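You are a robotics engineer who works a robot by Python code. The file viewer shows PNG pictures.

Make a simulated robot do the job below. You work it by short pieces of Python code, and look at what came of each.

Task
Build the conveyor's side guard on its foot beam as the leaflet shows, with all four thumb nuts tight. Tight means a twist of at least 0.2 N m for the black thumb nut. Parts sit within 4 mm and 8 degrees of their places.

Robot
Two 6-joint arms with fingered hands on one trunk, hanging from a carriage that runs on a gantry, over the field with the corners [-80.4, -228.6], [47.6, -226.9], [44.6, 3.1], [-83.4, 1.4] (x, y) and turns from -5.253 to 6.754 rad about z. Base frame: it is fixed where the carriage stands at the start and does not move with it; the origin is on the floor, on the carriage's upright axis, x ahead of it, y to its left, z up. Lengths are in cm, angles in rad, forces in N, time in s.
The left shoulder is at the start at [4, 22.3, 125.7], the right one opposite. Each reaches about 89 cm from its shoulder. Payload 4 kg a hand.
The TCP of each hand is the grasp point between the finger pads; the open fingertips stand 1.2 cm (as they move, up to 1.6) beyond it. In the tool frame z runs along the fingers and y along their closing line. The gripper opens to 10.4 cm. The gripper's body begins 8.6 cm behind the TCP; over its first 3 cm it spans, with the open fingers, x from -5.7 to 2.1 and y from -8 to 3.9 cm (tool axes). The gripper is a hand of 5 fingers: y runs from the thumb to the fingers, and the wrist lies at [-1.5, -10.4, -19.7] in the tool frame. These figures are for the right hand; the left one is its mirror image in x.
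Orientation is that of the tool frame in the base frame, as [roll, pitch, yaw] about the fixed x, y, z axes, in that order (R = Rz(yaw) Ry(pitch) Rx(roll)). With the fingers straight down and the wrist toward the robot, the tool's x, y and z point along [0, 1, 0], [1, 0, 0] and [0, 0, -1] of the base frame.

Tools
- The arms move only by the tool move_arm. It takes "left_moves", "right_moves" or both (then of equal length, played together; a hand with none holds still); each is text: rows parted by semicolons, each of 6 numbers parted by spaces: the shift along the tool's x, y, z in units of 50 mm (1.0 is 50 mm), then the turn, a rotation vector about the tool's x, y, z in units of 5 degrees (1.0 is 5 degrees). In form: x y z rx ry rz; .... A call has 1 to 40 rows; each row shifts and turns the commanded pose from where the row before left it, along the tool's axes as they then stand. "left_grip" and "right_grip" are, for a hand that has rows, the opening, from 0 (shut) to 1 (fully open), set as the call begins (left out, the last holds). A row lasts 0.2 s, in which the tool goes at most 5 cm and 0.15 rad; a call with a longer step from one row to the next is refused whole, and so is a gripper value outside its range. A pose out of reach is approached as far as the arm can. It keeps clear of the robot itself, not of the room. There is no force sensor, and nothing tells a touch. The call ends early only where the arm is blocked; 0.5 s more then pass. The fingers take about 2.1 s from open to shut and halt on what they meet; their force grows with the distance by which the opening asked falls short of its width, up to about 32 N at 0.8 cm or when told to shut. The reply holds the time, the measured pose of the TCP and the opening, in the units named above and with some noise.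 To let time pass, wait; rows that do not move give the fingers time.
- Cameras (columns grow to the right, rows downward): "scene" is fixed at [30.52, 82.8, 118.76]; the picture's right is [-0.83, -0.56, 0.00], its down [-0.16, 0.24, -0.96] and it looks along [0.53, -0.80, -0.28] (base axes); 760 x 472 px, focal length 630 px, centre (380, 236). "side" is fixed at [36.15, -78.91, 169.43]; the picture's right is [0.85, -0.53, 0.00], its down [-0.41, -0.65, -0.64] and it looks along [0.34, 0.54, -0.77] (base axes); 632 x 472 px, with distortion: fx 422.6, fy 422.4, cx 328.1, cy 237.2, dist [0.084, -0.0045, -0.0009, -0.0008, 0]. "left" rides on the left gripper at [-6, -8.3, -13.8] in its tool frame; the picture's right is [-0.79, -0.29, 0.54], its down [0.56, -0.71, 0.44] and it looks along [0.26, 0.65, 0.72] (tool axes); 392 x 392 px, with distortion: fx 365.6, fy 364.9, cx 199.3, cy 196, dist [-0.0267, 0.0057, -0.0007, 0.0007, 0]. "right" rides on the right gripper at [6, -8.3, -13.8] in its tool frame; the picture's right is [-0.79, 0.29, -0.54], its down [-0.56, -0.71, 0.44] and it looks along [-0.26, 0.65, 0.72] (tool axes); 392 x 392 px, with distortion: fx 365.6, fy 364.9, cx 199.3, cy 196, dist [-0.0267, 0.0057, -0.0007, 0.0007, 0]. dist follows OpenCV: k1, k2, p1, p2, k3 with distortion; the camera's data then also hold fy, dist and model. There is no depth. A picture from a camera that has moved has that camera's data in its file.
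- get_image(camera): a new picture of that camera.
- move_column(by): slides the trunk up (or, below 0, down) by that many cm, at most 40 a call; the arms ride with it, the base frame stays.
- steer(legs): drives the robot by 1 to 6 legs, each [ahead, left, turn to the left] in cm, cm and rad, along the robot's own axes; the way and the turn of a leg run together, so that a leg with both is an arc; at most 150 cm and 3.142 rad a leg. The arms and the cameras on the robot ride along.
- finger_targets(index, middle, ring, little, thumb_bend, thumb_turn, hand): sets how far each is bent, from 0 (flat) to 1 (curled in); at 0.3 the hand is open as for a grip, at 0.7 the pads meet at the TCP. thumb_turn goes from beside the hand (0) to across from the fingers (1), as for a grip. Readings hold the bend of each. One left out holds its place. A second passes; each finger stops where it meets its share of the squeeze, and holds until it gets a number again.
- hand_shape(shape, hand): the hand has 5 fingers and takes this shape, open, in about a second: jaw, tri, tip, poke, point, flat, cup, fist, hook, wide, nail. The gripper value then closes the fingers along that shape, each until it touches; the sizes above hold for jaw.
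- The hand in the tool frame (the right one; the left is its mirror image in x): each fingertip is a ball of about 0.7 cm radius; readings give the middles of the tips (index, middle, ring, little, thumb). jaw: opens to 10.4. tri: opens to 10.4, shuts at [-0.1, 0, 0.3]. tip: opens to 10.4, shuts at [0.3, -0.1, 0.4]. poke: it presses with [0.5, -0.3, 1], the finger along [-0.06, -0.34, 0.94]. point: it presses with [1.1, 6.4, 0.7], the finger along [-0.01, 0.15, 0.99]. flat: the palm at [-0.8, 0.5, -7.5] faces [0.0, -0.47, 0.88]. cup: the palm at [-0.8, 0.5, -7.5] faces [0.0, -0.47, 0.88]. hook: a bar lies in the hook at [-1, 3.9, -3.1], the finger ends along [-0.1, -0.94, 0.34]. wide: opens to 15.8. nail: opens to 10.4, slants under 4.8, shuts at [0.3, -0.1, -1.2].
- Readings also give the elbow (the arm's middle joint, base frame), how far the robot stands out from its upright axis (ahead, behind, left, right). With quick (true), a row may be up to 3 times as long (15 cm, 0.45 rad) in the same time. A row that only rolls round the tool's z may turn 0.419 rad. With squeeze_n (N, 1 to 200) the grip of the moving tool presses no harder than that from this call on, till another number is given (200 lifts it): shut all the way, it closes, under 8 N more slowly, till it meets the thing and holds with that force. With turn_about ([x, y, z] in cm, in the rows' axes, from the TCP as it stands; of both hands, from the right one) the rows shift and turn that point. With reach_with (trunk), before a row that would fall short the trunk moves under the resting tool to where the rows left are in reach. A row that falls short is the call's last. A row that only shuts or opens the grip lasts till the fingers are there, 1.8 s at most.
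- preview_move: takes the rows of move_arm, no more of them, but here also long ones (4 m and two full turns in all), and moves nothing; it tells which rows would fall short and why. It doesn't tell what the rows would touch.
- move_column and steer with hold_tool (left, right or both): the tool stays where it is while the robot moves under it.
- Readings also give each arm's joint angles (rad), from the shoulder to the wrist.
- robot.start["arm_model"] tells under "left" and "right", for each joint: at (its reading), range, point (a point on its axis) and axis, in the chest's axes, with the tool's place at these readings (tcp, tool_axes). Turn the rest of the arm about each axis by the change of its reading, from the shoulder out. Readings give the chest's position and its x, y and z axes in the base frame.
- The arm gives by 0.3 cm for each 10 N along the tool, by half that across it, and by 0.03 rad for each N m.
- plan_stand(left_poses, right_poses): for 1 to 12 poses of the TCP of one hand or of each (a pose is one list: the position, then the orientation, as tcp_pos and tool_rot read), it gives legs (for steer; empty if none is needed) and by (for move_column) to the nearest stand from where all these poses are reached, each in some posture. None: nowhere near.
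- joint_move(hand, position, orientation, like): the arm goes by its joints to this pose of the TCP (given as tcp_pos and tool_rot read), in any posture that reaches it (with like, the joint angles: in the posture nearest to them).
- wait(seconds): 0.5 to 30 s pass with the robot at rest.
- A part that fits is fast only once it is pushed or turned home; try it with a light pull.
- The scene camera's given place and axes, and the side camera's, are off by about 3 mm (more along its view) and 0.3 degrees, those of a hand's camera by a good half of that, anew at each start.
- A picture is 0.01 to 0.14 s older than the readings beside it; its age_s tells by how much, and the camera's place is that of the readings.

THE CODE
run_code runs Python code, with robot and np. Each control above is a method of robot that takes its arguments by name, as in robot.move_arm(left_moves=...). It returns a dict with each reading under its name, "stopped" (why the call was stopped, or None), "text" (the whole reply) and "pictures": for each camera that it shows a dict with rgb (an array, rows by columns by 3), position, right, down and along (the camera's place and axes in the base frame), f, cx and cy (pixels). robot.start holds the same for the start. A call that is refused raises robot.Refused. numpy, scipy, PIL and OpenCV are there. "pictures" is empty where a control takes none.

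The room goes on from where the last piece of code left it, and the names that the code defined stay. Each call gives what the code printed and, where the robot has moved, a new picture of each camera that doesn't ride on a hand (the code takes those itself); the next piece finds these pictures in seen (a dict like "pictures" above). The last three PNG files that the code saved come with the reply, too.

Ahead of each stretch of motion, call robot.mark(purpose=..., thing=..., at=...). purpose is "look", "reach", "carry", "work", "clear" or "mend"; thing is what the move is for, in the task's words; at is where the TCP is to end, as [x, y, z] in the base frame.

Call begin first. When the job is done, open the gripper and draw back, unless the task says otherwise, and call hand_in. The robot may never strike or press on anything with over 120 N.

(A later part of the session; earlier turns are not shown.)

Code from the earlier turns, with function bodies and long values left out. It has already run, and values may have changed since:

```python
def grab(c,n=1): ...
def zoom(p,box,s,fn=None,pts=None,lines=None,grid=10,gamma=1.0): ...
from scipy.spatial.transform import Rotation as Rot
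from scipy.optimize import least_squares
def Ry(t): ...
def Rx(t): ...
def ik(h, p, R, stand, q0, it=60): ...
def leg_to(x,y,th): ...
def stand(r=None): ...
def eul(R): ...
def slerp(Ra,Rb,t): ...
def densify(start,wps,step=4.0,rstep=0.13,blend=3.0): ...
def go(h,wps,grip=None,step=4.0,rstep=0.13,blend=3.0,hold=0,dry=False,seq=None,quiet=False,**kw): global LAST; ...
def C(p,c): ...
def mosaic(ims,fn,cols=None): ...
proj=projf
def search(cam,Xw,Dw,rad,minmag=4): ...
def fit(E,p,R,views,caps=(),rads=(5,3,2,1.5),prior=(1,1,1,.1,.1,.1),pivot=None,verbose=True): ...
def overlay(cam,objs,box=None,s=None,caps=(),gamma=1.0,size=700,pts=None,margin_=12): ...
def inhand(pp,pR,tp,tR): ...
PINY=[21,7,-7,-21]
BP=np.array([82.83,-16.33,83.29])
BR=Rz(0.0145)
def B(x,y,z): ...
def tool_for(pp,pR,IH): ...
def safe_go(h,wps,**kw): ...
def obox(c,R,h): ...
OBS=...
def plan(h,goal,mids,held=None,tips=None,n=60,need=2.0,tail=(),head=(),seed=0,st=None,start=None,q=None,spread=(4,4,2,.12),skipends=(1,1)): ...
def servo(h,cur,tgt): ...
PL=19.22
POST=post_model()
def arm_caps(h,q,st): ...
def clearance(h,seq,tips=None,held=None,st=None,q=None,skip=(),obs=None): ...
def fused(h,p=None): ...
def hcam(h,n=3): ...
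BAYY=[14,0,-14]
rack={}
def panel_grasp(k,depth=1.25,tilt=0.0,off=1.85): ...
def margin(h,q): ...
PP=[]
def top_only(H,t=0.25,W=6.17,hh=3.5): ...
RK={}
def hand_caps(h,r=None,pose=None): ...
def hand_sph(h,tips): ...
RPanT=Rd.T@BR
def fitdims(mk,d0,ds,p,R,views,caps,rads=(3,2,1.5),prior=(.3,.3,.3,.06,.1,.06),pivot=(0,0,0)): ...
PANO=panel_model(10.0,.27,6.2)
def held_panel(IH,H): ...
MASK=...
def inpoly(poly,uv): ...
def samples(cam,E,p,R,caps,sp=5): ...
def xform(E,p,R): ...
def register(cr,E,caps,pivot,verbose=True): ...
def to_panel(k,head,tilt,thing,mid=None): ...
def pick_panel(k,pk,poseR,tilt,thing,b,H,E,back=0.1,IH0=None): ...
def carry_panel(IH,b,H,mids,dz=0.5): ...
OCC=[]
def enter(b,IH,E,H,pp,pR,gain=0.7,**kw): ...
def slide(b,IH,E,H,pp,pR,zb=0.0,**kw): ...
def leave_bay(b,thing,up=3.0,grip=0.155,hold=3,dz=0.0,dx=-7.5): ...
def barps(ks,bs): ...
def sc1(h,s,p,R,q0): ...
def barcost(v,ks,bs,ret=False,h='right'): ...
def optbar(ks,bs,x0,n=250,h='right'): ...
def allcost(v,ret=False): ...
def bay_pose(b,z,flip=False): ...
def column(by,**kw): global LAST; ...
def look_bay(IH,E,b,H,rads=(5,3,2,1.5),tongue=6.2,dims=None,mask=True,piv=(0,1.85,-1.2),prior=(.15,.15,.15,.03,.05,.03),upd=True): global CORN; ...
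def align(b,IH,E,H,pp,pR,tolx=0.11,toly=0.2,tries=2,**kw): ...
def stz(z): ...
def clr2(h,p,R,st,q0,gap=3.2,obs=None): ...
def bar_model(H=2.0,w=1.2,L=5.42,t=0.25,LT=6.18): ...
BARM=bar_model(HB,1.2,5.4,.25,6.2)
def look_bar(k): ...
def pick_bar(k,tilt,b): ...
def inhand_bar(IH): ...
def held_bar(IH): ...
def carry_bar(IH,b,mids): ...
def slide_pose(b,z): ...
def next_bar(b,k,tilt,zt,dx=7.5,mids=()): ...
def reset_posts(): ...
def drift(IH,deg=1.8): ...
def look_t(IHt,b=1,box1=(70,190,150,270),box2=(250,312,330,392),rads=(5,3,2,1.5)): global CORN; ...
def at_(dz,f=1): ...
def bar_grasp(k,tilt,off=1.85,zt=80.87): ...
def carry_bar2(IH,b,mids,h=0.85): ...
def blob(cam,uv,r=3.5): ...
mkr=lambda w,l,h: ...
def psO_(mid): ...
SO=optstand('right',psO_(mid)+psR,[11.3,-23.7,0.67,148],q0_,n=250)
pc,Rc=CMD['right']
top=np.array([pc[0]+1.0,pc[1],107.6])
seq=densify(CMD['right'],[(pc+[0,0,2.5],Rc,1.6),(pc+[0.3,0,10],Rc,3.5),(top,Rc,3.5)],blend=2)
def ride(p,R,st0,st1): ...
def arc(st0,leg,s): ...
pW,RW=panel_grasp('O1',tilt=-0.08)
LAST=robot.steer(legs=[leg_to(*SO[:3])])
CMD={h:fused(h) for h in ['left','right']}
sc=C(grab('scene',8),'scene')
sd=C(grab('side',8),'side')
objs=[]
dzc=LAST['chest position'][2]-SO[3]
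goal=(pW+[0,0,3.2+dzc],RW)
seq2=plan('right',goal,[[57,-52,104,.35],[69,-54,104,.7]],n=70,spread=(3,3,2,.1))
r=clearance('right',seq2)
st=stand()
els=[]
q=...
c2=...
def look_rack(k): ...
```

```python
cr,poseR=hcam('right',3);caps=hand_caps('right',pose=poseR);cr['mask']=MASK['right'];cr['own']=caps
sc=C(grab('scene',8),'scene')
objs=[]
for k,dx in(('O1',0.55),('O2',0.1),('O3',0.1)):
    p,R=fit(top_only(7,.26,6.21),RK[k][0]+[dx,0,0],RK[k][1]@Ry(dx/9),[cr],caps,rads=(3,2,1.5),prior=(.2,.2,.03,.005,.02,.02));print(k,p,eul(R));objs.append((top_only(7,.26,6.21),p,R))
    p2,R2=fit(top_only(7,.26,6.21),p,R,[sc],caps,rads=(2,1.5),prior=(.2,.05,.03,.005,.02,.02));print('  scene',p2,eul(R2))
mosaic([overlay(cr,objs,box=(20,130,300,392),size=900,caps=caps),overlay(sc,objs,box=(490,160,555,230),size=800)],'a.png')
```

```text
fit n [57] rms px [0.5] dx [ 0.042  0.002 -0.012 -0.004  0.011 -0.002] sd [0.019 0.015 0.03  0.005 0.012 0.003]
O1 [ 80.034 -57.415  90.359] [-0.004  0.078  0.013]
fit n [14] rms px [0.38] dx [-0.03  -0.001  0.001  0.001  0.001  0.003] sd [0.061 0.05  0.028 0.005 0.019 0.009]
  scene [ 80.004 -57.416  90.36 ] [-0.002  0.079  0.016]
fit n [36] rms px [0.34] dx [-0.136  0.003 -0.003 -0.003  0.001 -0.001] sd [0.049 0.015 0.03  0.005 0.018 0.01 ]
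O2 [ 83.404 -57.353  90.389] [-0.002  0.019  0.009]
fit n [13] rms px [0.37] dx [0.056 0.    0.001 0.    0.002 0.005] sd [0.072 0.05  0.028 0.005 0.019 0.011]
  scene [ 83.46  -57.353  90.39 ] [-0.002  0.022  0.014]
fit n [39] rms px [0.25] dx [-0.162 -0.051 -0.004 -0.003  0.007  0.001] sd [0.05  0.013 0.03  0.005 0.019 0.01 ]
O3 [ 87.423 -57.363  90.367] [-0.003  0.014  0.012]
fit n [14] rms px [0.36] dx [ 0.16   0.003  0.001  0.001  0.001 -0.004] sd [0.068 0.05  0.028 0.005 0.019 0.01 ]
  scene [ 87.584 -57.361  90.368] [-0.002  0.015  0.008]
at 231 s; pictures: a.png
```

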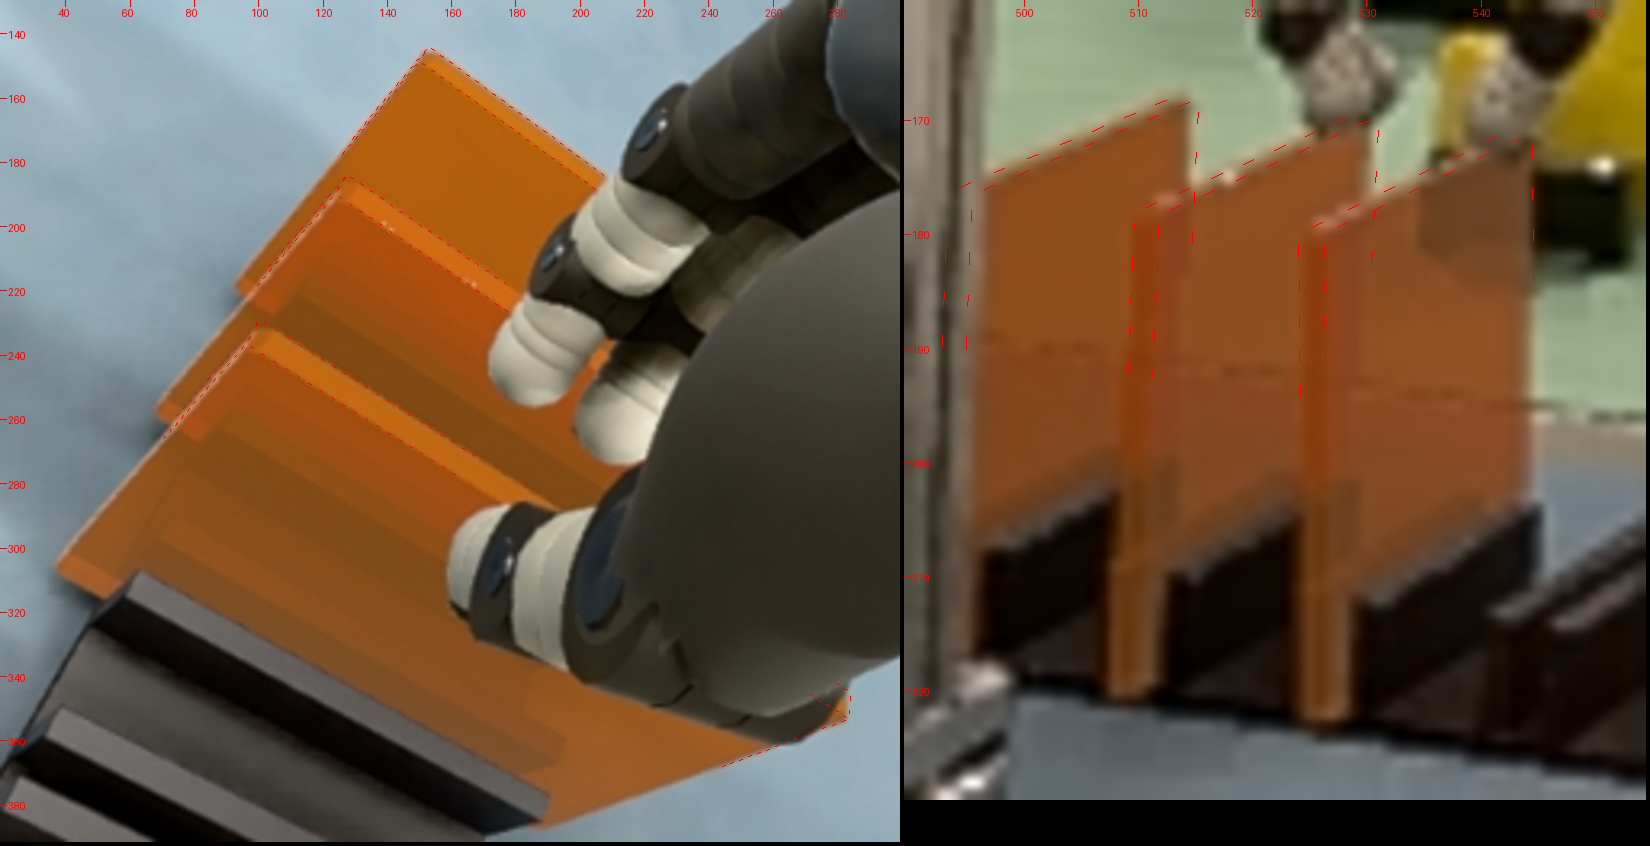

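```python
def pick_or(k,pk,b,xdown,tilt=-0.08,IH0=None):
    rack[k]=(np.r_[pk[:2],rack[k][0][2]],0.0125,12.3);pW,RW=panel_grasp(k,tilt=tilt)
    pd=np.r_[xdown-0.03,pW[1:]]
    go('right',[(pd+[0,0,2.2],RW,1.1),(pd,RW,1.1)],blend=0.01)
    go('right',[(pW,RW)],grip=0.0,hold=2,squeeze_n=22)
    OBS.pop(k)
    robot.mark(purpose='carry',thing='orange panel',at=B(0,BAYY[b]+1.85,18.1).tolist())
    go('right',[(pW+[0,0,3],RW,1.0),(pW+[-0.2,0,5],RW,2.0)])
    print(LAST['right_fingertips'])
    cr,(tp,tR)=hcam('right',3);caps=hand_caps('right',pose=(tp,tR));cr['mask']=MASK['right'];cr['own']=caps
    V=[cr,C(grab('scene',4),'scene'),C(grab('side',4),'side')]
    IH=IH0 or (np.array([-1.93,0.17,-1.0]),Rx(0.085)@RPanT)
    pp,pR=fit(PANO,tp+tR@IH[0],tR@IH[1],V,caps,rads=(8,5,3,2,1.5),prior=(.15,.15,.15,.03,.06,.03),pivot=(0,1.85,-1.2))
    IH2=inhand(pp,pR,tp,tR);print('in hand',IH2[0],np.degrees(Rot.from_matrix(IH2[1]@RPanT.T).as_rotvec()))
    mosaic([overlay(v,[(PANO,pp,pR)],caps=caps,size=900 if j==0 else 450,gamma=0.7) for j,v in enumerate(V)],'a.png')
    return IH2
IH=pick_or('O1',np.array([79.6,-57.41]),0,79.92)
```

```text
check right rows 3 margin 0.86 err 0.00 maxdq 0.06 elbow z 121 qend [-0.24  0.68  0.    1.29  0.19 -0.49  0.8 ]
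right t 231.8 at [ 79.74 -55.41  89.88] err [-0.15  0.15  0.41] rot err [-0.001 -0.     0.003] gap 1.48 bend [0.64, 0.64, 0.95, 0.96, 0.64, 1.0] chest z 147.58
check right rows 3 margin 0.90 err 0.00 maxdq 0.01 elbow z 121 qend [-0.25  0.68  0.    1.3   0.18 -0.49  0.81]
right t 233.6 at [ 79.51 -55.39  89.83] err [-0.06  0.17  0.36] rot err [-0.001 -0.002  0.002] gap 0.0 bend [0.7, 0.7, 1.0, 1.0, 0.71, 1.0] chest z 147.57
check right rows 5 margin 0.77 err 0.00 maxdq 0.06 elbow z 121 qend [-0.38  0.82  0.    1.49  0.2  -0.58  0.97]
right t 235.1 at [ 79.23 -55.41  94.76] err [-0.15  0.15  0.29] rot err [-0. -0.  0.] gap 0.0 bend [0.7, 0.7, 1.0, 1.0, 0.71, 1.0] chest z 147.57
[[0.55, 0.69, 0.38], [-1.01, 0.71, 0.43], [-2.69, -0.53, -6.63], [-4.26, -0.67, -7.0], [-0.05, -0.74, 0.36]]
fit n [151, 24, 30] rms px [0.3, 0.35, 0.25] dx [ 0.124 -0.133 -0.299  0.011  0.017 -0.018] sd [0.015 0.006 0.021 0.001 0.001 0.001]
in hand [-2.078  0.254 -0.671] [5.84  0.627 1.026]
at 235 s; pictures: scene, side, a.png
```

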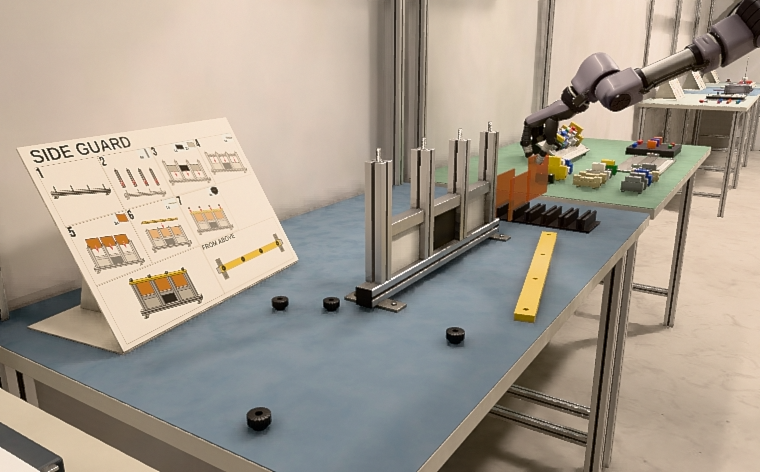

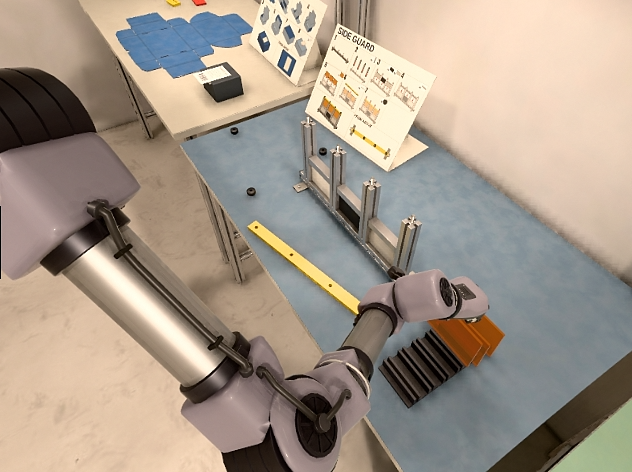

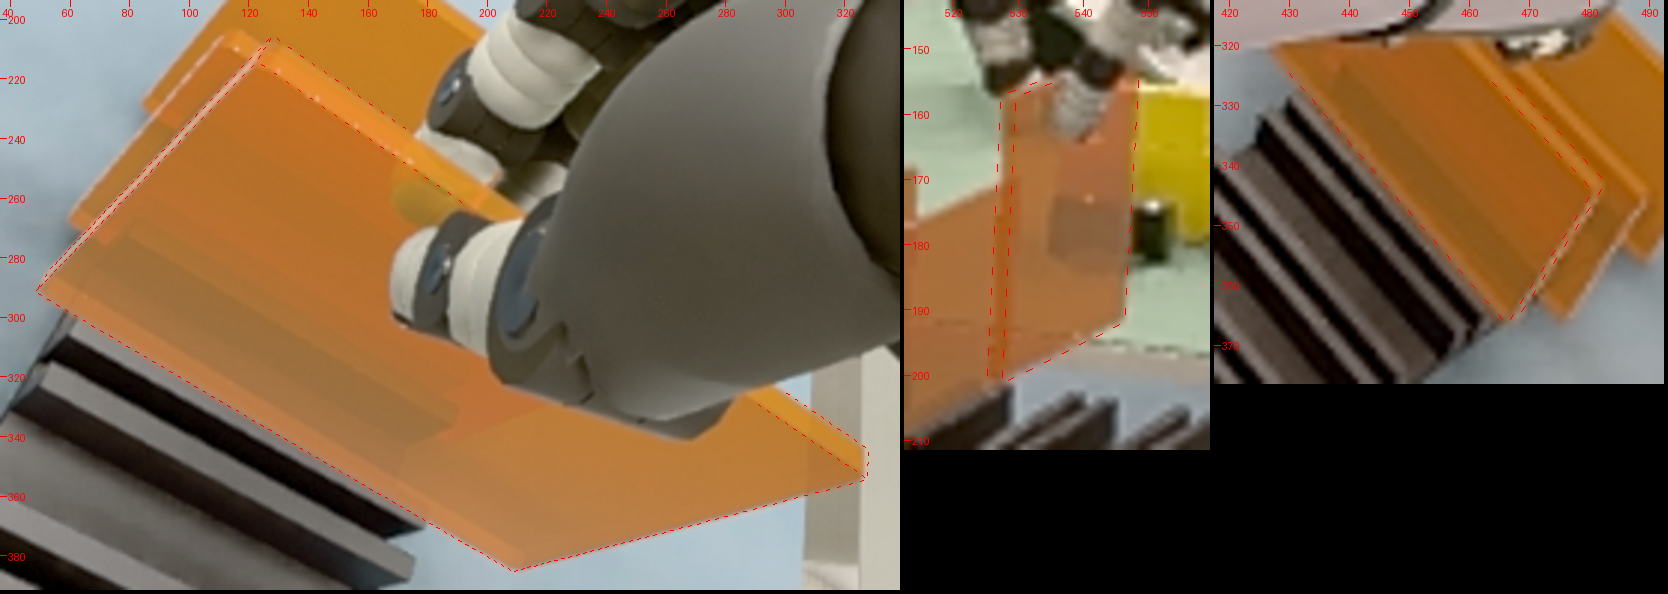

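```python
CMD['right']=(CMD['right'][0]+[-0.15,0.15,0.29],CMD['right'][1])
HO=10.0;reset_posts();print(OCC)
seq=carry_panel(IH,0,HO,[[77.5,-48,101,.2],[76,-37,107.5,.5],[76.5,-18,113.5,.9]],dz=0.8)
safe_go('right',None,seq=seq)
IH,(pp,pR),(tp,tR),V=look_bay(IH,PANO,0,HO,rads=(6,4,2.5,1.5))
```

```text
[]
-0.019693558864571956 0.15145735312052633 [(4.38, 'S1', 12), (4.16, 'S1', 13), (3.57, 'S1', 14), (2.49, 'S1', 15), (1.55, 'S1', 16), (0.7, 'S1', 17), (0.36, 'S1', 18), (0.36, 'S1', 19)] (2.49, 'S1', 15)
Traceback (most recent call last):
  File "code135", line 3, in <module>
    seq=carry_panel(IH,0,HO,[[77.5,-48,101,.2],[76,-37,107.5,.5],[76.5,-18,113.5,.9]],dz=0.8)
  File "code71", line 8, in carry_panel
    if w<0.03 or dq>0.45 or min(cl[1:-4])[0]<0.8: raise Exception('path')
                                                  ^^^^^^^^^^^^^^^^^^^^^^^
Exception: path
at 235 s; pictures: none, as the robot has not moved
```

```python
th,Rh=tool_for(*bay_pose(0,PL+HO+0.8),IH)
print(stand(),np.degrees(eul(Rh)))
q=np.array(LAST['right_joint angles'])
for nm,p in (('pre',th+[-4,-.7,3.5]),('over',th+[0,0,3.1]),('hov',th),('seat',th-[0,0,10.9])):
    q,e=ik('right',p,Rh,stand(),q,60);print(nm,p.round(1),q.round(2),round(margin('right',q),2),round(e,3))
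q=np.array(LAST['right_joint angles'])
for p,R in densify(CMD['right'],[(np.array(m[:3],float),slerp(CMD['right'][1],Rh,m[3])) for m in [[77.5,-48,101,.2],[76,-37,107.5,.5],[76.5,-18,113.5,.9]]]):
    q,e=ik('right',p,R,stand(),q,60);print(p.round(1),q.round(2),round(margin('right',q),2),round(e,3))
```

```text
(13.82, -25.41, np.float64(0.5973222050173018), 147.57) [174.166   0.679  91.824]
pre [ 78.4  -1.  116.1] [ 0.68 -0.37  0.    1.21 -0.78 -1.33  0.67] -0.01 0.0
over [ 82.4  -0.3 115.7] [ 0.79 -0.3   0.    1.02 -0.72 -1.26  0.73] 0.1 0.0
hov [ 82.4  -0.3 112.6] [ 0.76 -0.29  0.    0.97 -0.73 -1.2   0.78] 0.11 0.001
seat [ 82.4  -0.3 101.7] [ 0.75 -0.24  0.    0.62 -0.83 -0.92  1.04] 0.16 0.0
[ 78.5 -52.5  97.2] [-0.41  0.84  0.    1.64  0.16 -0.7   1.05] 0.74 0.0
[ 77.9 -49.6  99.7] [-0.41  0.84  0.    1.76  0.14 -0.82  1.07] 0.74 0.0
[ 77.3 -46.5 101.9] [-0.37  0.8   0.    1.86  0.12 -0.95  1.04] 0.65 0.0
[ 76.8 -43.2 103.9] [-0.29  0.72  0.    1.93  0.1  -1.09  0.96] 0.58 0.0
[ 76.4 -39.8 105.8] [-0.2   0.61  0.    1.99  0.05 -1.22  0.87] 0.53 0.0
[ 76.1 -36.4 107.5] [-0.09  0.47  0.    2.01 -0.02 -1.33  0.76] 0.5 0.0
[ 76.1 -32.8 108.8] [ 0.01  0.32  0.    2.   -0.12 -1.41  0.65] 0.51 0.0
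[ 76.2 -29.1 110. ] [ 0.11  0.18  0.    1.96 -0.22 -1.45  0.56] 0.55 0.0
[ 76.3 -25.4 111.2] [ 0.2   0.06  0.    1.91 -0.33 -1.47  0.5 ] 0.46 0.0
[ 76.4 -21.7 112.3] [ 0.27 -0.05  0.    1.85 -0.43 -1.47  0.46] 0.3 0.0
[ 76.5 -18.  113.5] [ 0.35 -0.15  0.    1.78 -0.52 -1.46  0.44] 0.16 0.0
at 235 s; pictures: none, as the robot has not moved
```

```python
def carry_or(IH,b,mids,dz=0.8,bias=(0,0,0)):
    th,Rh=tool_for(*bay_pose(b,PL+HO+dz),IH);Ra=CMD['right'][1];th=th+bias
    wps=[(np.array(m[:3],float),slerp(Ra,Rh,m[3])) for m in mids]+[(th+[0,0,3.1],Rh,3),(th+[0,0,1],Rh,1.3),(th,Rh,0.7)]
    seq=densify(CMD['right'],wps,blend=3)
    w,dq,cl,q=clearance('right',seq,held=held_panel(IH,HO));print(w,dq,cl[-9:],min(cl[1:-4]))
    if w<0.03 or dq>0.45 or min(cl[1:-4])[0]<0.9: raise Exception('path')
    safe_go('right',None,seq=seq)
carry_or(IH,0,[[77.5,-48,101,.2],[76,-37,108,.5],[77.5,-24,114.3,.8],[81.5,-11,116.2,1]])
IH,(pp,pR),(tp,tR),V=look_bay(IH,PANO,0,HO,rads=(6,4,2.5,1.5))
```

```text
0.10724649716763884 0.13829906899348776 [(2.39, 'S2', 11), (2.14, 'S1', 12), (2.05, 'S1', 13), (1.91, 'S1', 14), (1.72, 'S1', 15), (1.31, 'S1', 16), (0.64, 'S1', 17), (0.36, 'S1', 18), (0.36, 'S1', 19)] (1.72, 'S1', 15)
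check right rows 20 margin 0.11 err 0.00 maxdq 0.14 elbow z 115 qend [ 0.76 -0.29  0.    0.97 -0.73 -1.2   0.78]
right t 239.5 at [ 82.39  -0.26 112.71] err [0.   0.05 0.12] rot err [ 0.001 -0.004  0.003] gap 0.0 bend [0.7, 0.7, 1.0, 1.0, 0.71, 1.0] chest z 147.57
fit n [50] rms px [0.22] dx [ 0.107 -0.125 -0.311 -0.001  0.002 -0.004] sd [0.026 0.011 0.09  0.002 0.003 0.003]
 post 0 top moved [ 0.006  0.003 -0.002] yaw 0.3
 post 1 top moved [-0.043  0.053 -0.001] yaw 0.3
fit n [153, 41, 27] rms px [0.53, 0.56, 0.32] dx [ 0.029  0.016 -0.079  0.006 -0.007 -0.041] sd [0.014 0.008 0.018 0.001 0.001 0.001]
in hand [-2.066  0.19  -0.587] [5.433 0.841 3.393]
+y lower corner rel slot [0.22  0.244 1.131]
-y lower corner rel slot [-0.147  0.201  1.032]
tilt [ 0.453 -0.71  -1.961]
at 239 s; pictures: scene, side, a.png
```

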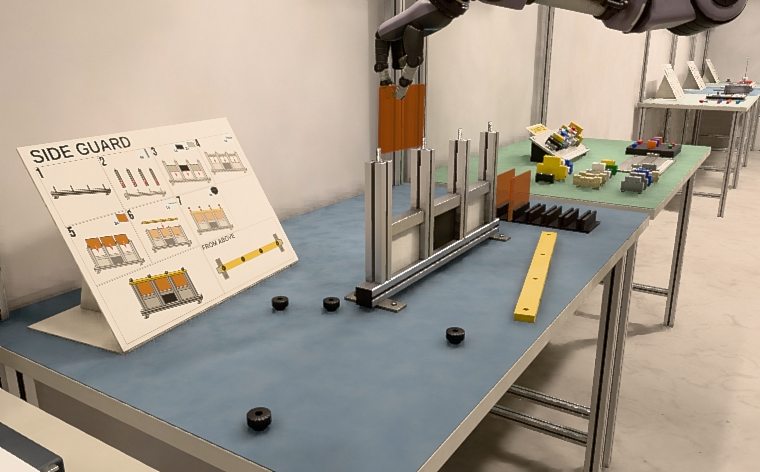

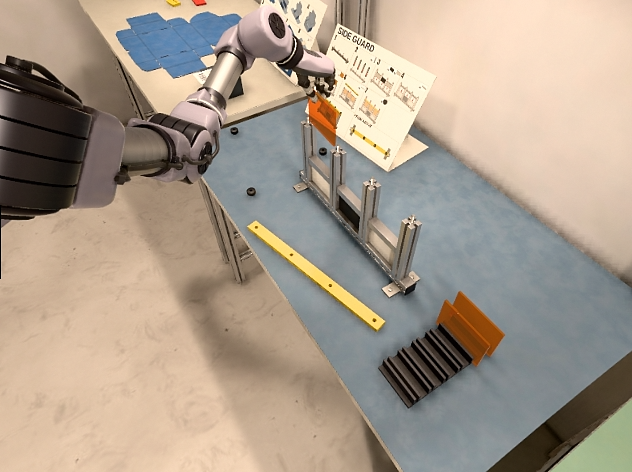

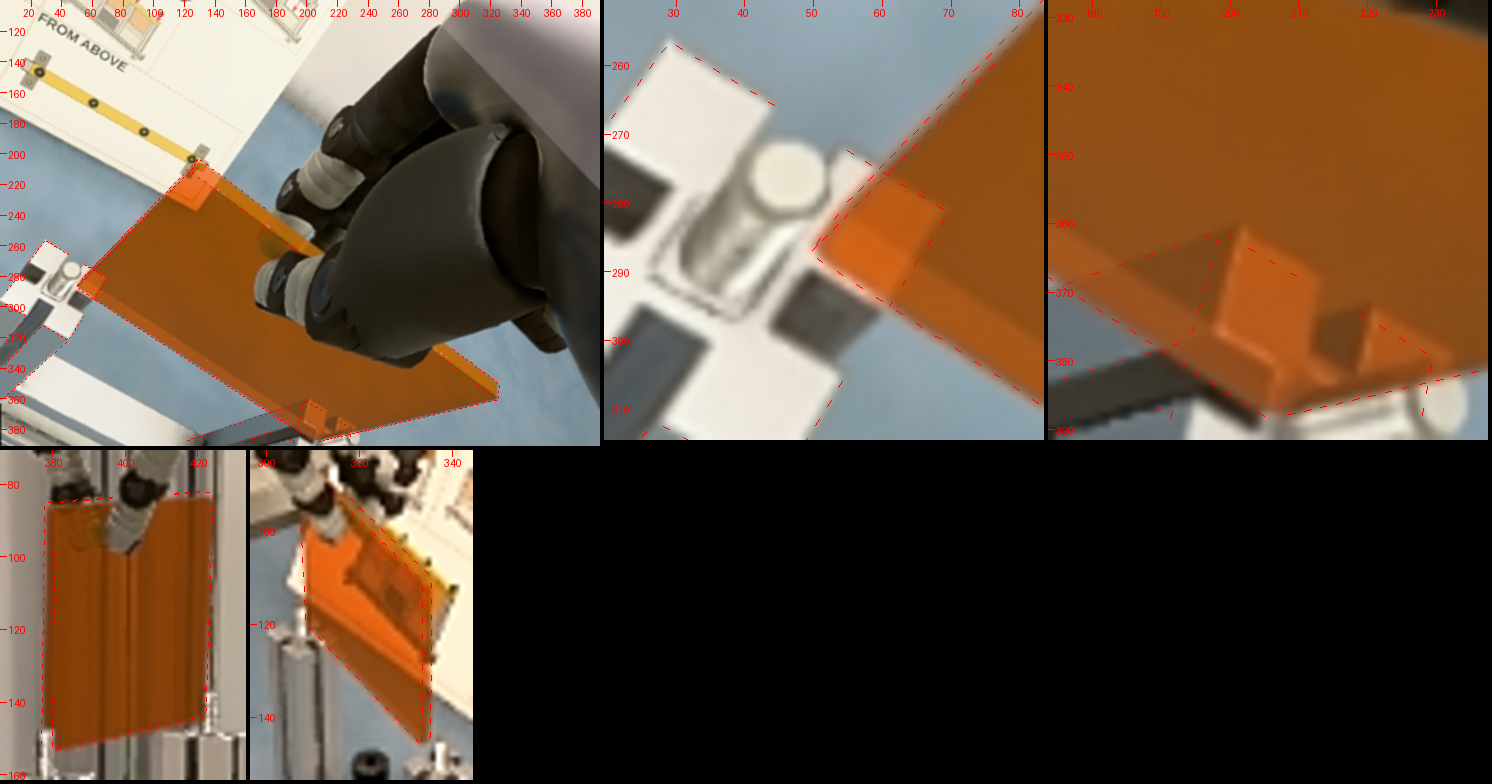

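```python
def bundle(objs,cams,rads=(4,2.5,1.5),verbose=True):
    """objs: dict name->dict(E,p,R,prior(6) or None,pivot,caps); cams: list of (cam,prior(6),pivot). returns poses, corrected cams, corrections"""
    names=[k for k in objs if objs[k].get('prior') is not None];no=len(names);nc=len(cams)
    pri=np.concatenate([objs[k]['prior'] for k in names]+[c[1] for c in cams]).astype(float);x=np.zeros(6*(no+nc))
    def opose(k,x):
        o=objs[k]
        if k not in names: return o['p'],o['R']
        v=x[6*names.index(k):][:6];pv=np.array(o.get('pivot',(0,0,0)),float);R=Rot.from_rotvec(v[3:]).as_matrix()@o['R'];return o['p']+o['R']@pv+v[:3]-R@pv,R
    def cpose(j,x):
        c,_,pv=cams[j];v=x[6*(no+j):][:6];A=Rot.from_rotvec(v[3:]).as_matrix();q=dict(c)
        q['position']=pv+v[:3]+A@(c['position']-pv)
        for k in('right','down','along'): q[k]=A@c[k]
        return q
    for rad in rads:
        M=[]
        for j in range(nc):
            c=cpose(j,x)
            for k,o in objs.items():
                if o.get('only') is not None and j not in o['only']: continue
                p,R=opose(k,x);Xs,Ds,W=samples(c,o['E'],p,R,o.get('caps',[]))
                if len(Xs)==0: continue
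                s=1.0 if np.linalg.norm(p-c['position'])<55 else 0.6
                t,n,ok,g=search(c,Xs@R.T+p,Ds@R.T,max(1.2,rad*s))
                if ok.any(): M.append((j,k,Xs[ok],t[ok],n[ok],W[ok]*np.clip(g[ok]/15,0.3,1)))
        def res(x,split=False):
            cs=[cpose(j,x) for j in range(nc)];ps={k:opose(k,x) for k in objs}
            o=[((proj(cs[j],X@ps[k][1].T+ps[k][0])-t)*n).sum(1)*w/0.5 for j,k,X,t,n,w in M]
            return o if split else np.concatenate(o+[x/pri])
        r=least_squares(res,x,loss='soft_l1',x_scale=pri,max_nfev=15);x=r.x
    if verbose:
        print('bundle',[(m[0],m[1],len(o),round(float(np.sqrt(np.mean(o**2))*.5),2)) for m,o in zip(M,res(x,True))])
        print(' cam shifts',[x[6*(no+j):][:3].round(2).tolist() for j in range(nc)])
    return {k:opose(k,x) for k in objs},[cpose(j,x) for j in range(nc)],[x[6*(no+j):][:6] for j in range(nc)]
def seg_caps(p,R,lo,hi,r):
    """fill a thin box with capsules along y"""
    xs=np.linspace(lo[0]+r,hi[0]-r,max(1,int(np.ceil((hi[0]-lo[0]-2*r)/r))+1)) if hi[0]-lo[0]>2*r else [(lo[0]+hi[0])/2]
    zs=np.linspace(lo[2]+r*.7,hi[2]-r*.7,max(1,int(np.ceil((hi[2]-lo[2])/r))))
    return [(p+R@np.array([x,lo[1]+r*.7,z]),p+R@np.array([x,hi[1]-r*.7,z]),r) for x in xs for z in zs]
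def look_or(IH,b,rads=(5,3,2,1.5),inside=False):
    cr,(tp,tR)=hcam('right',3);caps=hand_caps('right',pose=(tp,tR));cr['mask']=MASK['right'];cr['own']=caps
    sc=C(grab('scene',6),'scene');sd=C(grab('side',6),'side')
    pp,pR=tp+tR@IH[0],tR@IH[1];reset_posts()
    pcap=lambda ex:[(B(0,y,1.5),B(0,y,PL-1.8),1.9) for i,y in enumerate(PINY) if i!=ex]
    bcap=[(B(0,y-5,8.1),B(0,y+5,8.1),1.3) for y in BAYY]+[(B(0,-21,z),B(0,21,z),0.8) for z in(1,2.5,4,5.5)]
    O={'pan':dict(E=PANO,p=pp,R=pR,prior=(.2,.2,.2,.03,.05,.04),pivot=(0,1.85,-1.2),caps=caps+pcap(-1)+bcap)}
    for i in(b,b+1): O[i]=dict(E=POST,p=PP[i][0],R=PP[i][1],prior=(.015,.015,.01,.002,.002,.015),caps=caps+pcap(i)+bcap)
    pv=B(0,BAYY[b],PL)
    P_,cs,dv=bundle(O,[(cr,(.15,.15,.15,.004,.004,.004),pv),(sc,(.08,.08,.08,1e-4,1e-4,1e-4),pv),(sd,(.08,.08,.08,1e-4,1e-4,1e-4),pv)],rads)
    A=Rot.from_rotvec(dv[0][3:]).as_matrix();tp,tR=pv+dv[0][:3]+A@(tp-pv),A@tR
    pp,pR=P_['pan'];PP[b],PP[b+1]=P_[b],P_[b+1]
    IH2=inhand(pp,pR,tp,tR);print('in hand',IH2[0],np.degrees(Rot.from_matrix(IH2[1]@RPanT.T).as_rotvec()),'tilt',np.degrees(Rot.from_matrix(BR.T@pR).as_rotvec()))
    global CORN;CORN=np.array([BR.T@(pp+pR@np.array([0,s*6.2,-HO])-PP[i][0]-PP[i][1]@np.array([0,-s*.8,PL])) for s,i in((1,b),(-1,b+1))]);print(CORN)
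    print('post tops',[(BR.T@(PP[i][0]+PP[i][1][:,2]*PL-B(0,PINY[i],PL))).round(2) for i in(b,b+1)])
    objs=[(PANO,pp,pR),(POST,*PP[b]),(POST,*PP[b+1])]
    cc=[proj(cs[0],B(0,BAYY[b]+s*6.2,PL))[0] for s in(1,-1)]
    bx=lambda c,r=28:(int(np.clip(c[0]-r,0,392-2*r)),int(np.clip(c[1]-r,0,392-2*r)),int(np.clip(c[0]-r,0,392-2*r))+2*r,int(np.clip(c[1]-r,0,392-2*r))+2*r)
    ims=[overlay(cs[0],objs,caps=caps,size=600,box=(0,100,392,392))]+[overlay(cs[0],objs,caps=caps,size=440,box=bx(c)) for c in cc]
    for v in cs[1:]: ims.append(overlay(v,objs[:1],caps=caps,size=440,margin_=12))
    mosaic(ims,'a.png',3)
    return IH2,(pp,pR)
import time;t0=time.time()
IH,(pp,pR)=look_or(IH,0);print(time.time()-t0)
```

```text
bundle [(0, 'pan', 153, 0.51), (0, 0, 37, 0.35), (0, 1, 25, 0.24), (1, 'pan', 42, 0.42), (1, 0, 179, 0.21), (1, 1, 126, 0.23), (2, 'pan', 27, 0.36), (2, 0, 61, 0.18), (2, 1, 63, 0.23)]
 cam shifts [[-0.13, 0.08, 0.21], [-0.0, 0.03, 0.04], [-0.04, -0.0, -0.04]]
in hand [-2.06   0.185 -0.597] [5.412 0.832 3.408] tilt [ 0.8   -0.769 -2.071]
[[ 0.242  0.224  1.084]
 [-0.251  0.301  0.896]]
post tops [array([-0.02, -0.06, -0.  ]), array([ 0.02, -0.13,  0.  ])]
11.936777830123901
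at 239 s; pictures: a.png
```

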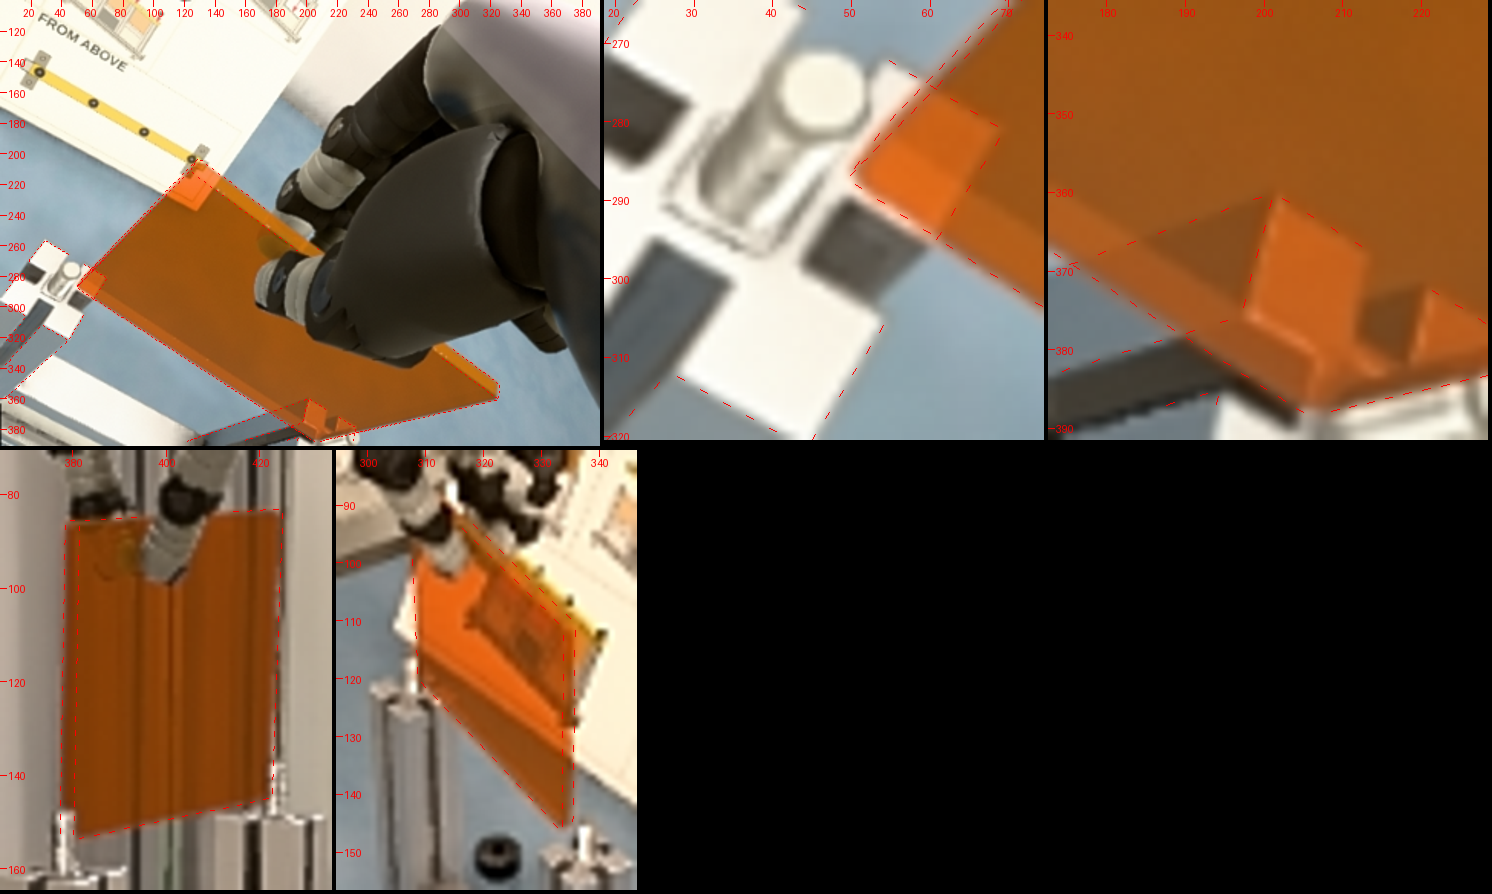

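```python
w=servo('right',(pp,pR),bay_pose(0,PL+HO+0.35))
go('right',None,seq=densify(CMD['right'],[((w[0]+[0,0,0.25]),w[1],0.4),(w[0],w[1],0.25)],blend=0.01),hold=1)
IH,(pp,pR)=look_or(IH,0)
```

```text
check right rows 4 margin 0.12 err 0.00 maxdq 0.04 elbow z 126 qend [ 0.76 -0.28  0.    0.96 -0.7  -1.18  0.73]
right t 240.7 at [ 82.58  -0.52 111.93] err [ 0.14 -0.07  0.  ] rot err [-0.002 -0.007 -0.005] gap 0.0 bend [0.7, 0.7, 1.0, 1.0, 0.71, 1.0] chest z 147.57
bundle [(0, 'pan', 154, 0.55), (0, 0, 41, 0.31), (0, 1, 31, 0.23), (1, 'pan', 45, 0.4), (1, 0, 179, 0.21), (1, 1, 124, 0.22), (2, 'pan', 29, 0.35), (2, 0, 60, 0.18), (2, 1, 63, 0.2)]
 cam shifts [[-0.19, 0.09, 0.26], [-0.0, 0.03, 0.04], [-0.03, 0.0, -0.01]]
in hand [-2.067  0.175 -0.62 ] [5.394 0.915 3.304] tilt [-0.109  0.052  0.205]
[[-0.028 -0.22   0.316]
 [-0.045 -0.141  0.329]]
post tops [array([-0.03, -0.05, -0.  ]), array([ 0.03, -0.13,  0.  ])]
at 241 s; pictures: scene, side, a.png
```

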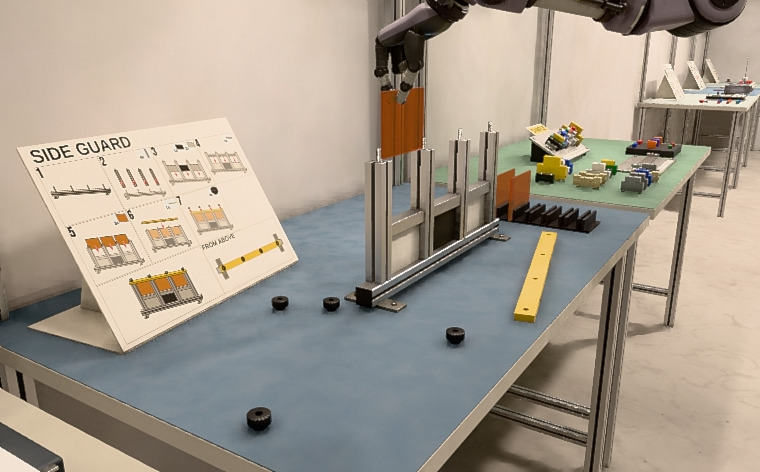

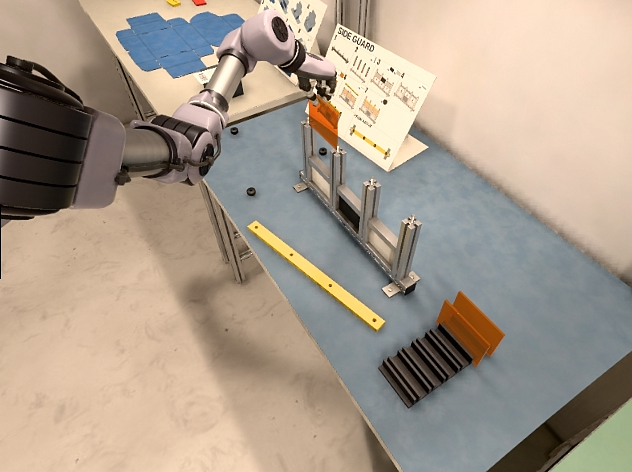

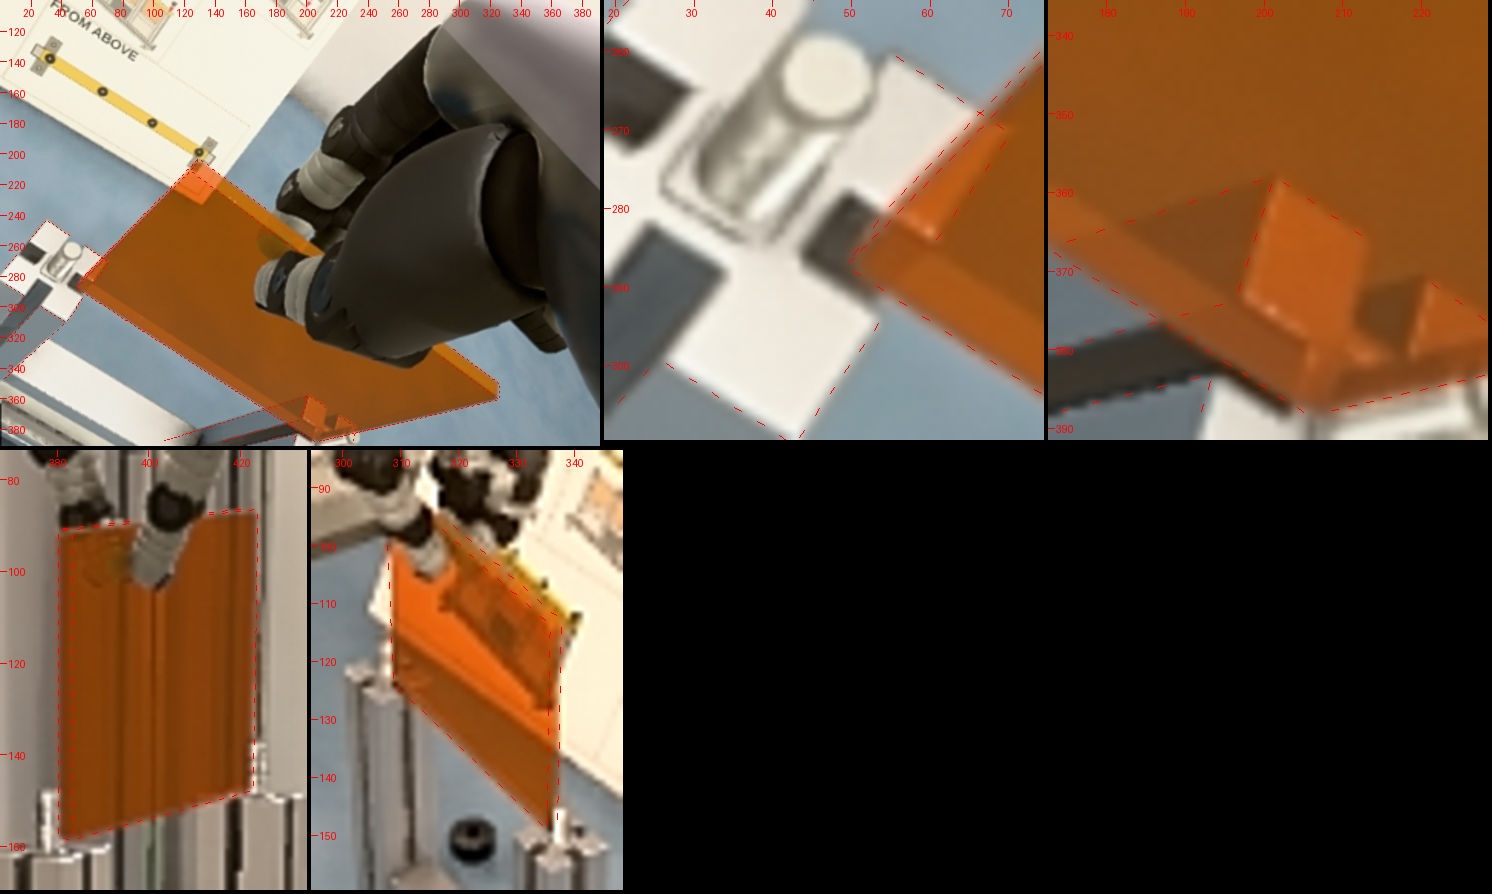

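```python
p0_,R0_=CMD['right']
go('right',None,seq=[(p0_+[0.02,0.15,-0.08],R0_)],hold=1)
IH,(pp,pR)=look_or(IH,0)
def ok_(tx=0.075,ty=0.075): return np.abs(CORN[:,0]).max()<tx and abs(CORN[:,1].mean())<ty
def dip(d=(0,0),depth=0.8):
    p0_,R0_=CMD['right'];d=np.r_[d,0]
    go('right',None,seq=[(p0_+d+[0,0,-z],R0_) for z in(.1*depth/.8,.3*depth/.8,.55*depth/.8,depth)])
if ok_():
    dip();IH,(pp,pR)=look_or(IH,0)
```

```text
check right rows 2 margin 0.12 err 0.00 maxdq 0.01 elbow z 126 qend [ 0.76 -0.28  0.    0.95 -0.7  -1.18  0.74]
right t 241.1 at [ 82.43  -0.37 111.86] err [-0.03 -0.07  0.01] rot err [-0.002 -0.004 -0.004] gap 0.0 bend [0.7, 0.7, 1.0, 1.0, 0.71, 1.0] chest z 147.57
bundle [(0, 'pan', 154, 0.54), (0, 0, 43, 0.33), (0, 1, 29, 0.16), (1, 'pan', 45, 0.38), (1, 0, 178, 0.22), (1, 1, 124, 0.23), (2, 'pan', 30, 0.33), (2, 0, 59, 0.18), (2, 1, 62, 0.19)]
 cam shifts [[-0.09, 0.09, 0.17], [-0.0, 0.03, 0.04], [-0.03, 0.0, -0.01]]
in hand [-2.063  0.181 -0.619] [5.403 0.816 3.169] tilt [-0.289  0.229  0.306]
[[ 0.011 -0.142  0.129]
 [ 0.018 -0.065  0.182]]
post tops [array([-0.02, -0.04, -0.  ]), array([ 0.03, -0.12,  0.  ])]
at 241 s; pictures: scene, side, a.png
```

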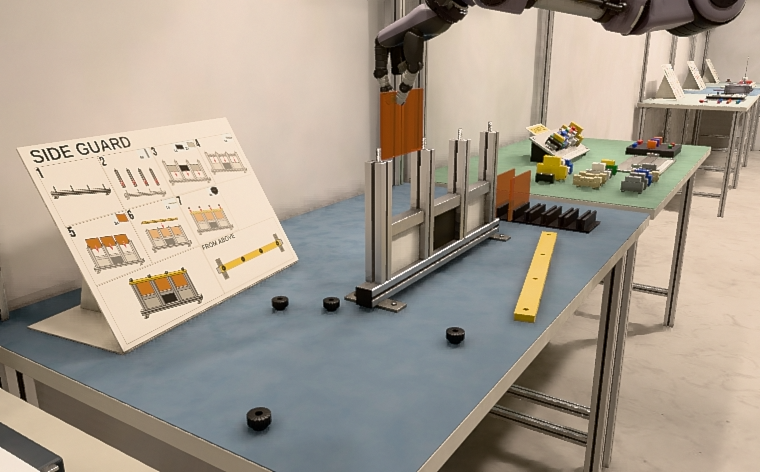

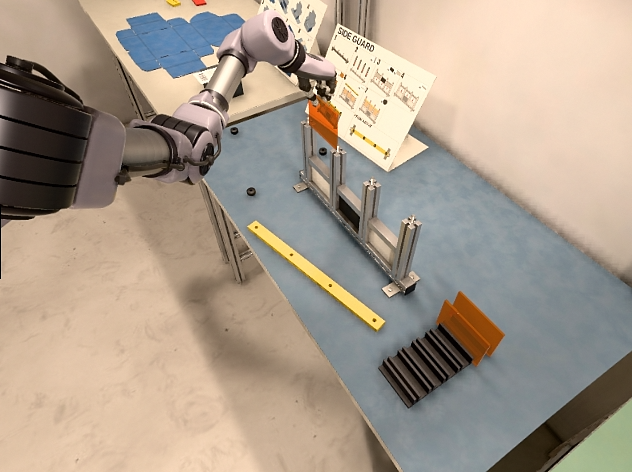

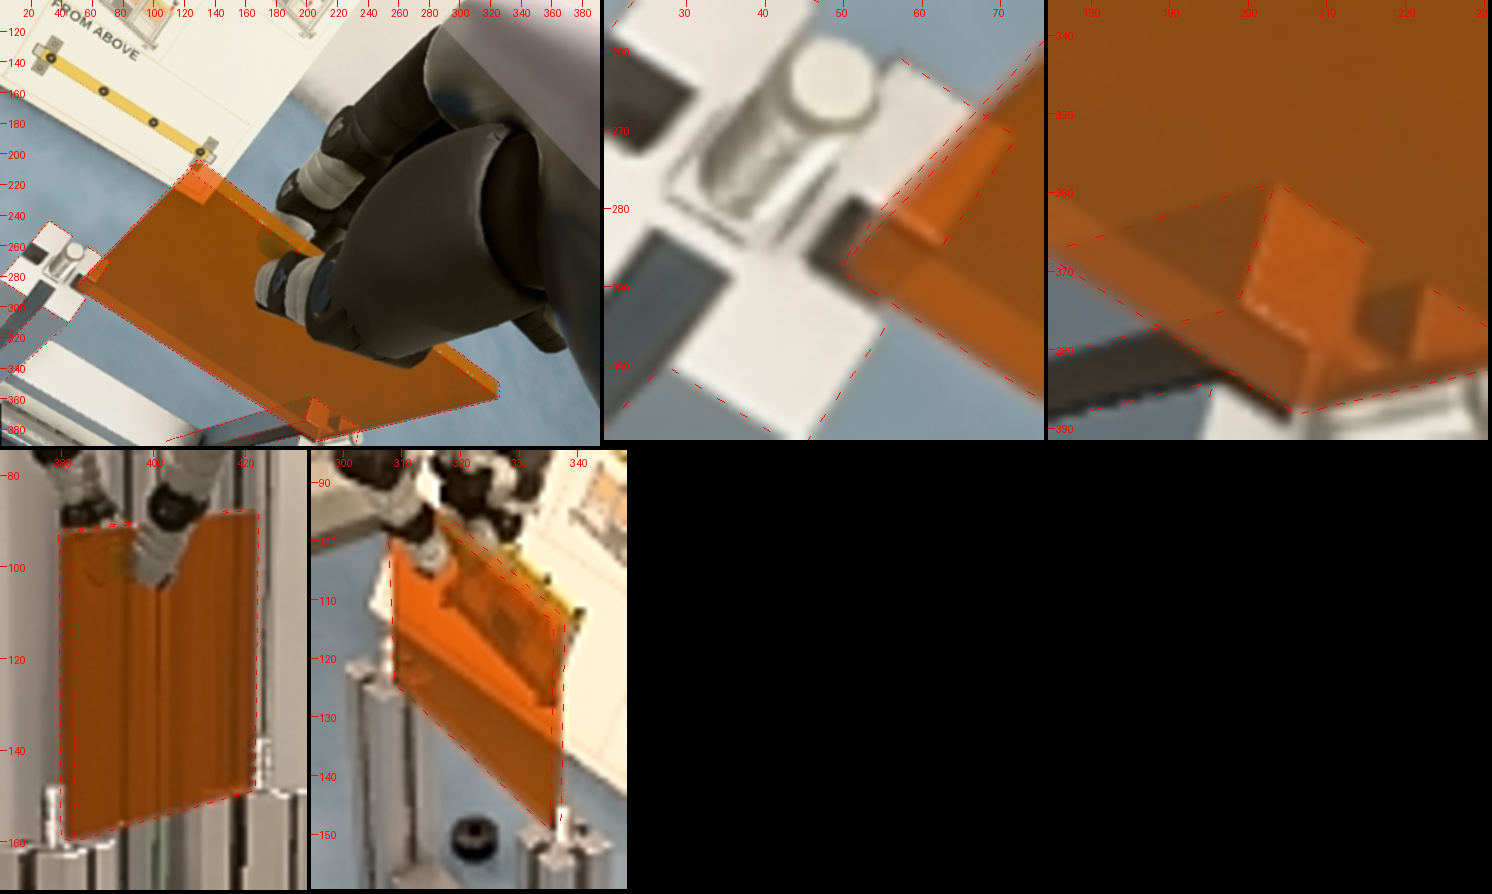

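```python
p0_,R0_=CMD['right']
go('right',None,seq=[(p0_+[0,0.1,-z],R0_) for z in(0.0,.15,.4,.75)])
IH,(pp,pR)=look_or(IH,0,rads=(6,4,2.5,1.5))
```

```text
check right rows 4 margin 0.12 err 0.00 maxdq 0.01 elbow z 126 qend [ 0.76 -0.28  0.    0.93 -0.71 -1.16  0.76]
right t 242.2 at [ 82.46  -0.08 111.03] err [ 0.    0.12 -0.07] rot err [-0.002 -0.005 -0.005] gap 0.0 bend [0.7, 0.7, 1.0, 1.0, 0.71, 1.0] chest z 147.57
bundle [(0, 'pan', 139, 0.56), (0, 0, 52, 0.31), (0, 1, 32, 0.24), (1, 'pan', 39, 0.43), (1, 0, 178, 0.21), (1, 1, 124, 0.23), (2, 'pan', 25, 0.36), (2, 0, 60, 0.19), (2, 1, 62, 0.2)]
 cam shifts [[-0.19, 0.05, 0.29], [-0.01, 0.05, 0.02], [-0.03, -0.01, -0.01]]
in hand [-2.068  0.191 -0.619] [5.337 0.864 2.844] tilt [-0.284 -0.089  0.543]
[[-0.05   0.073 -0.548]
 [ 0.018  0.16  -0.495]]
post tops [array([-0.01, -0.05, -0.  ]), array([ 0.03, -0.14,  0.  ])]
at 242 s; pictures: scene, side, a.png
```

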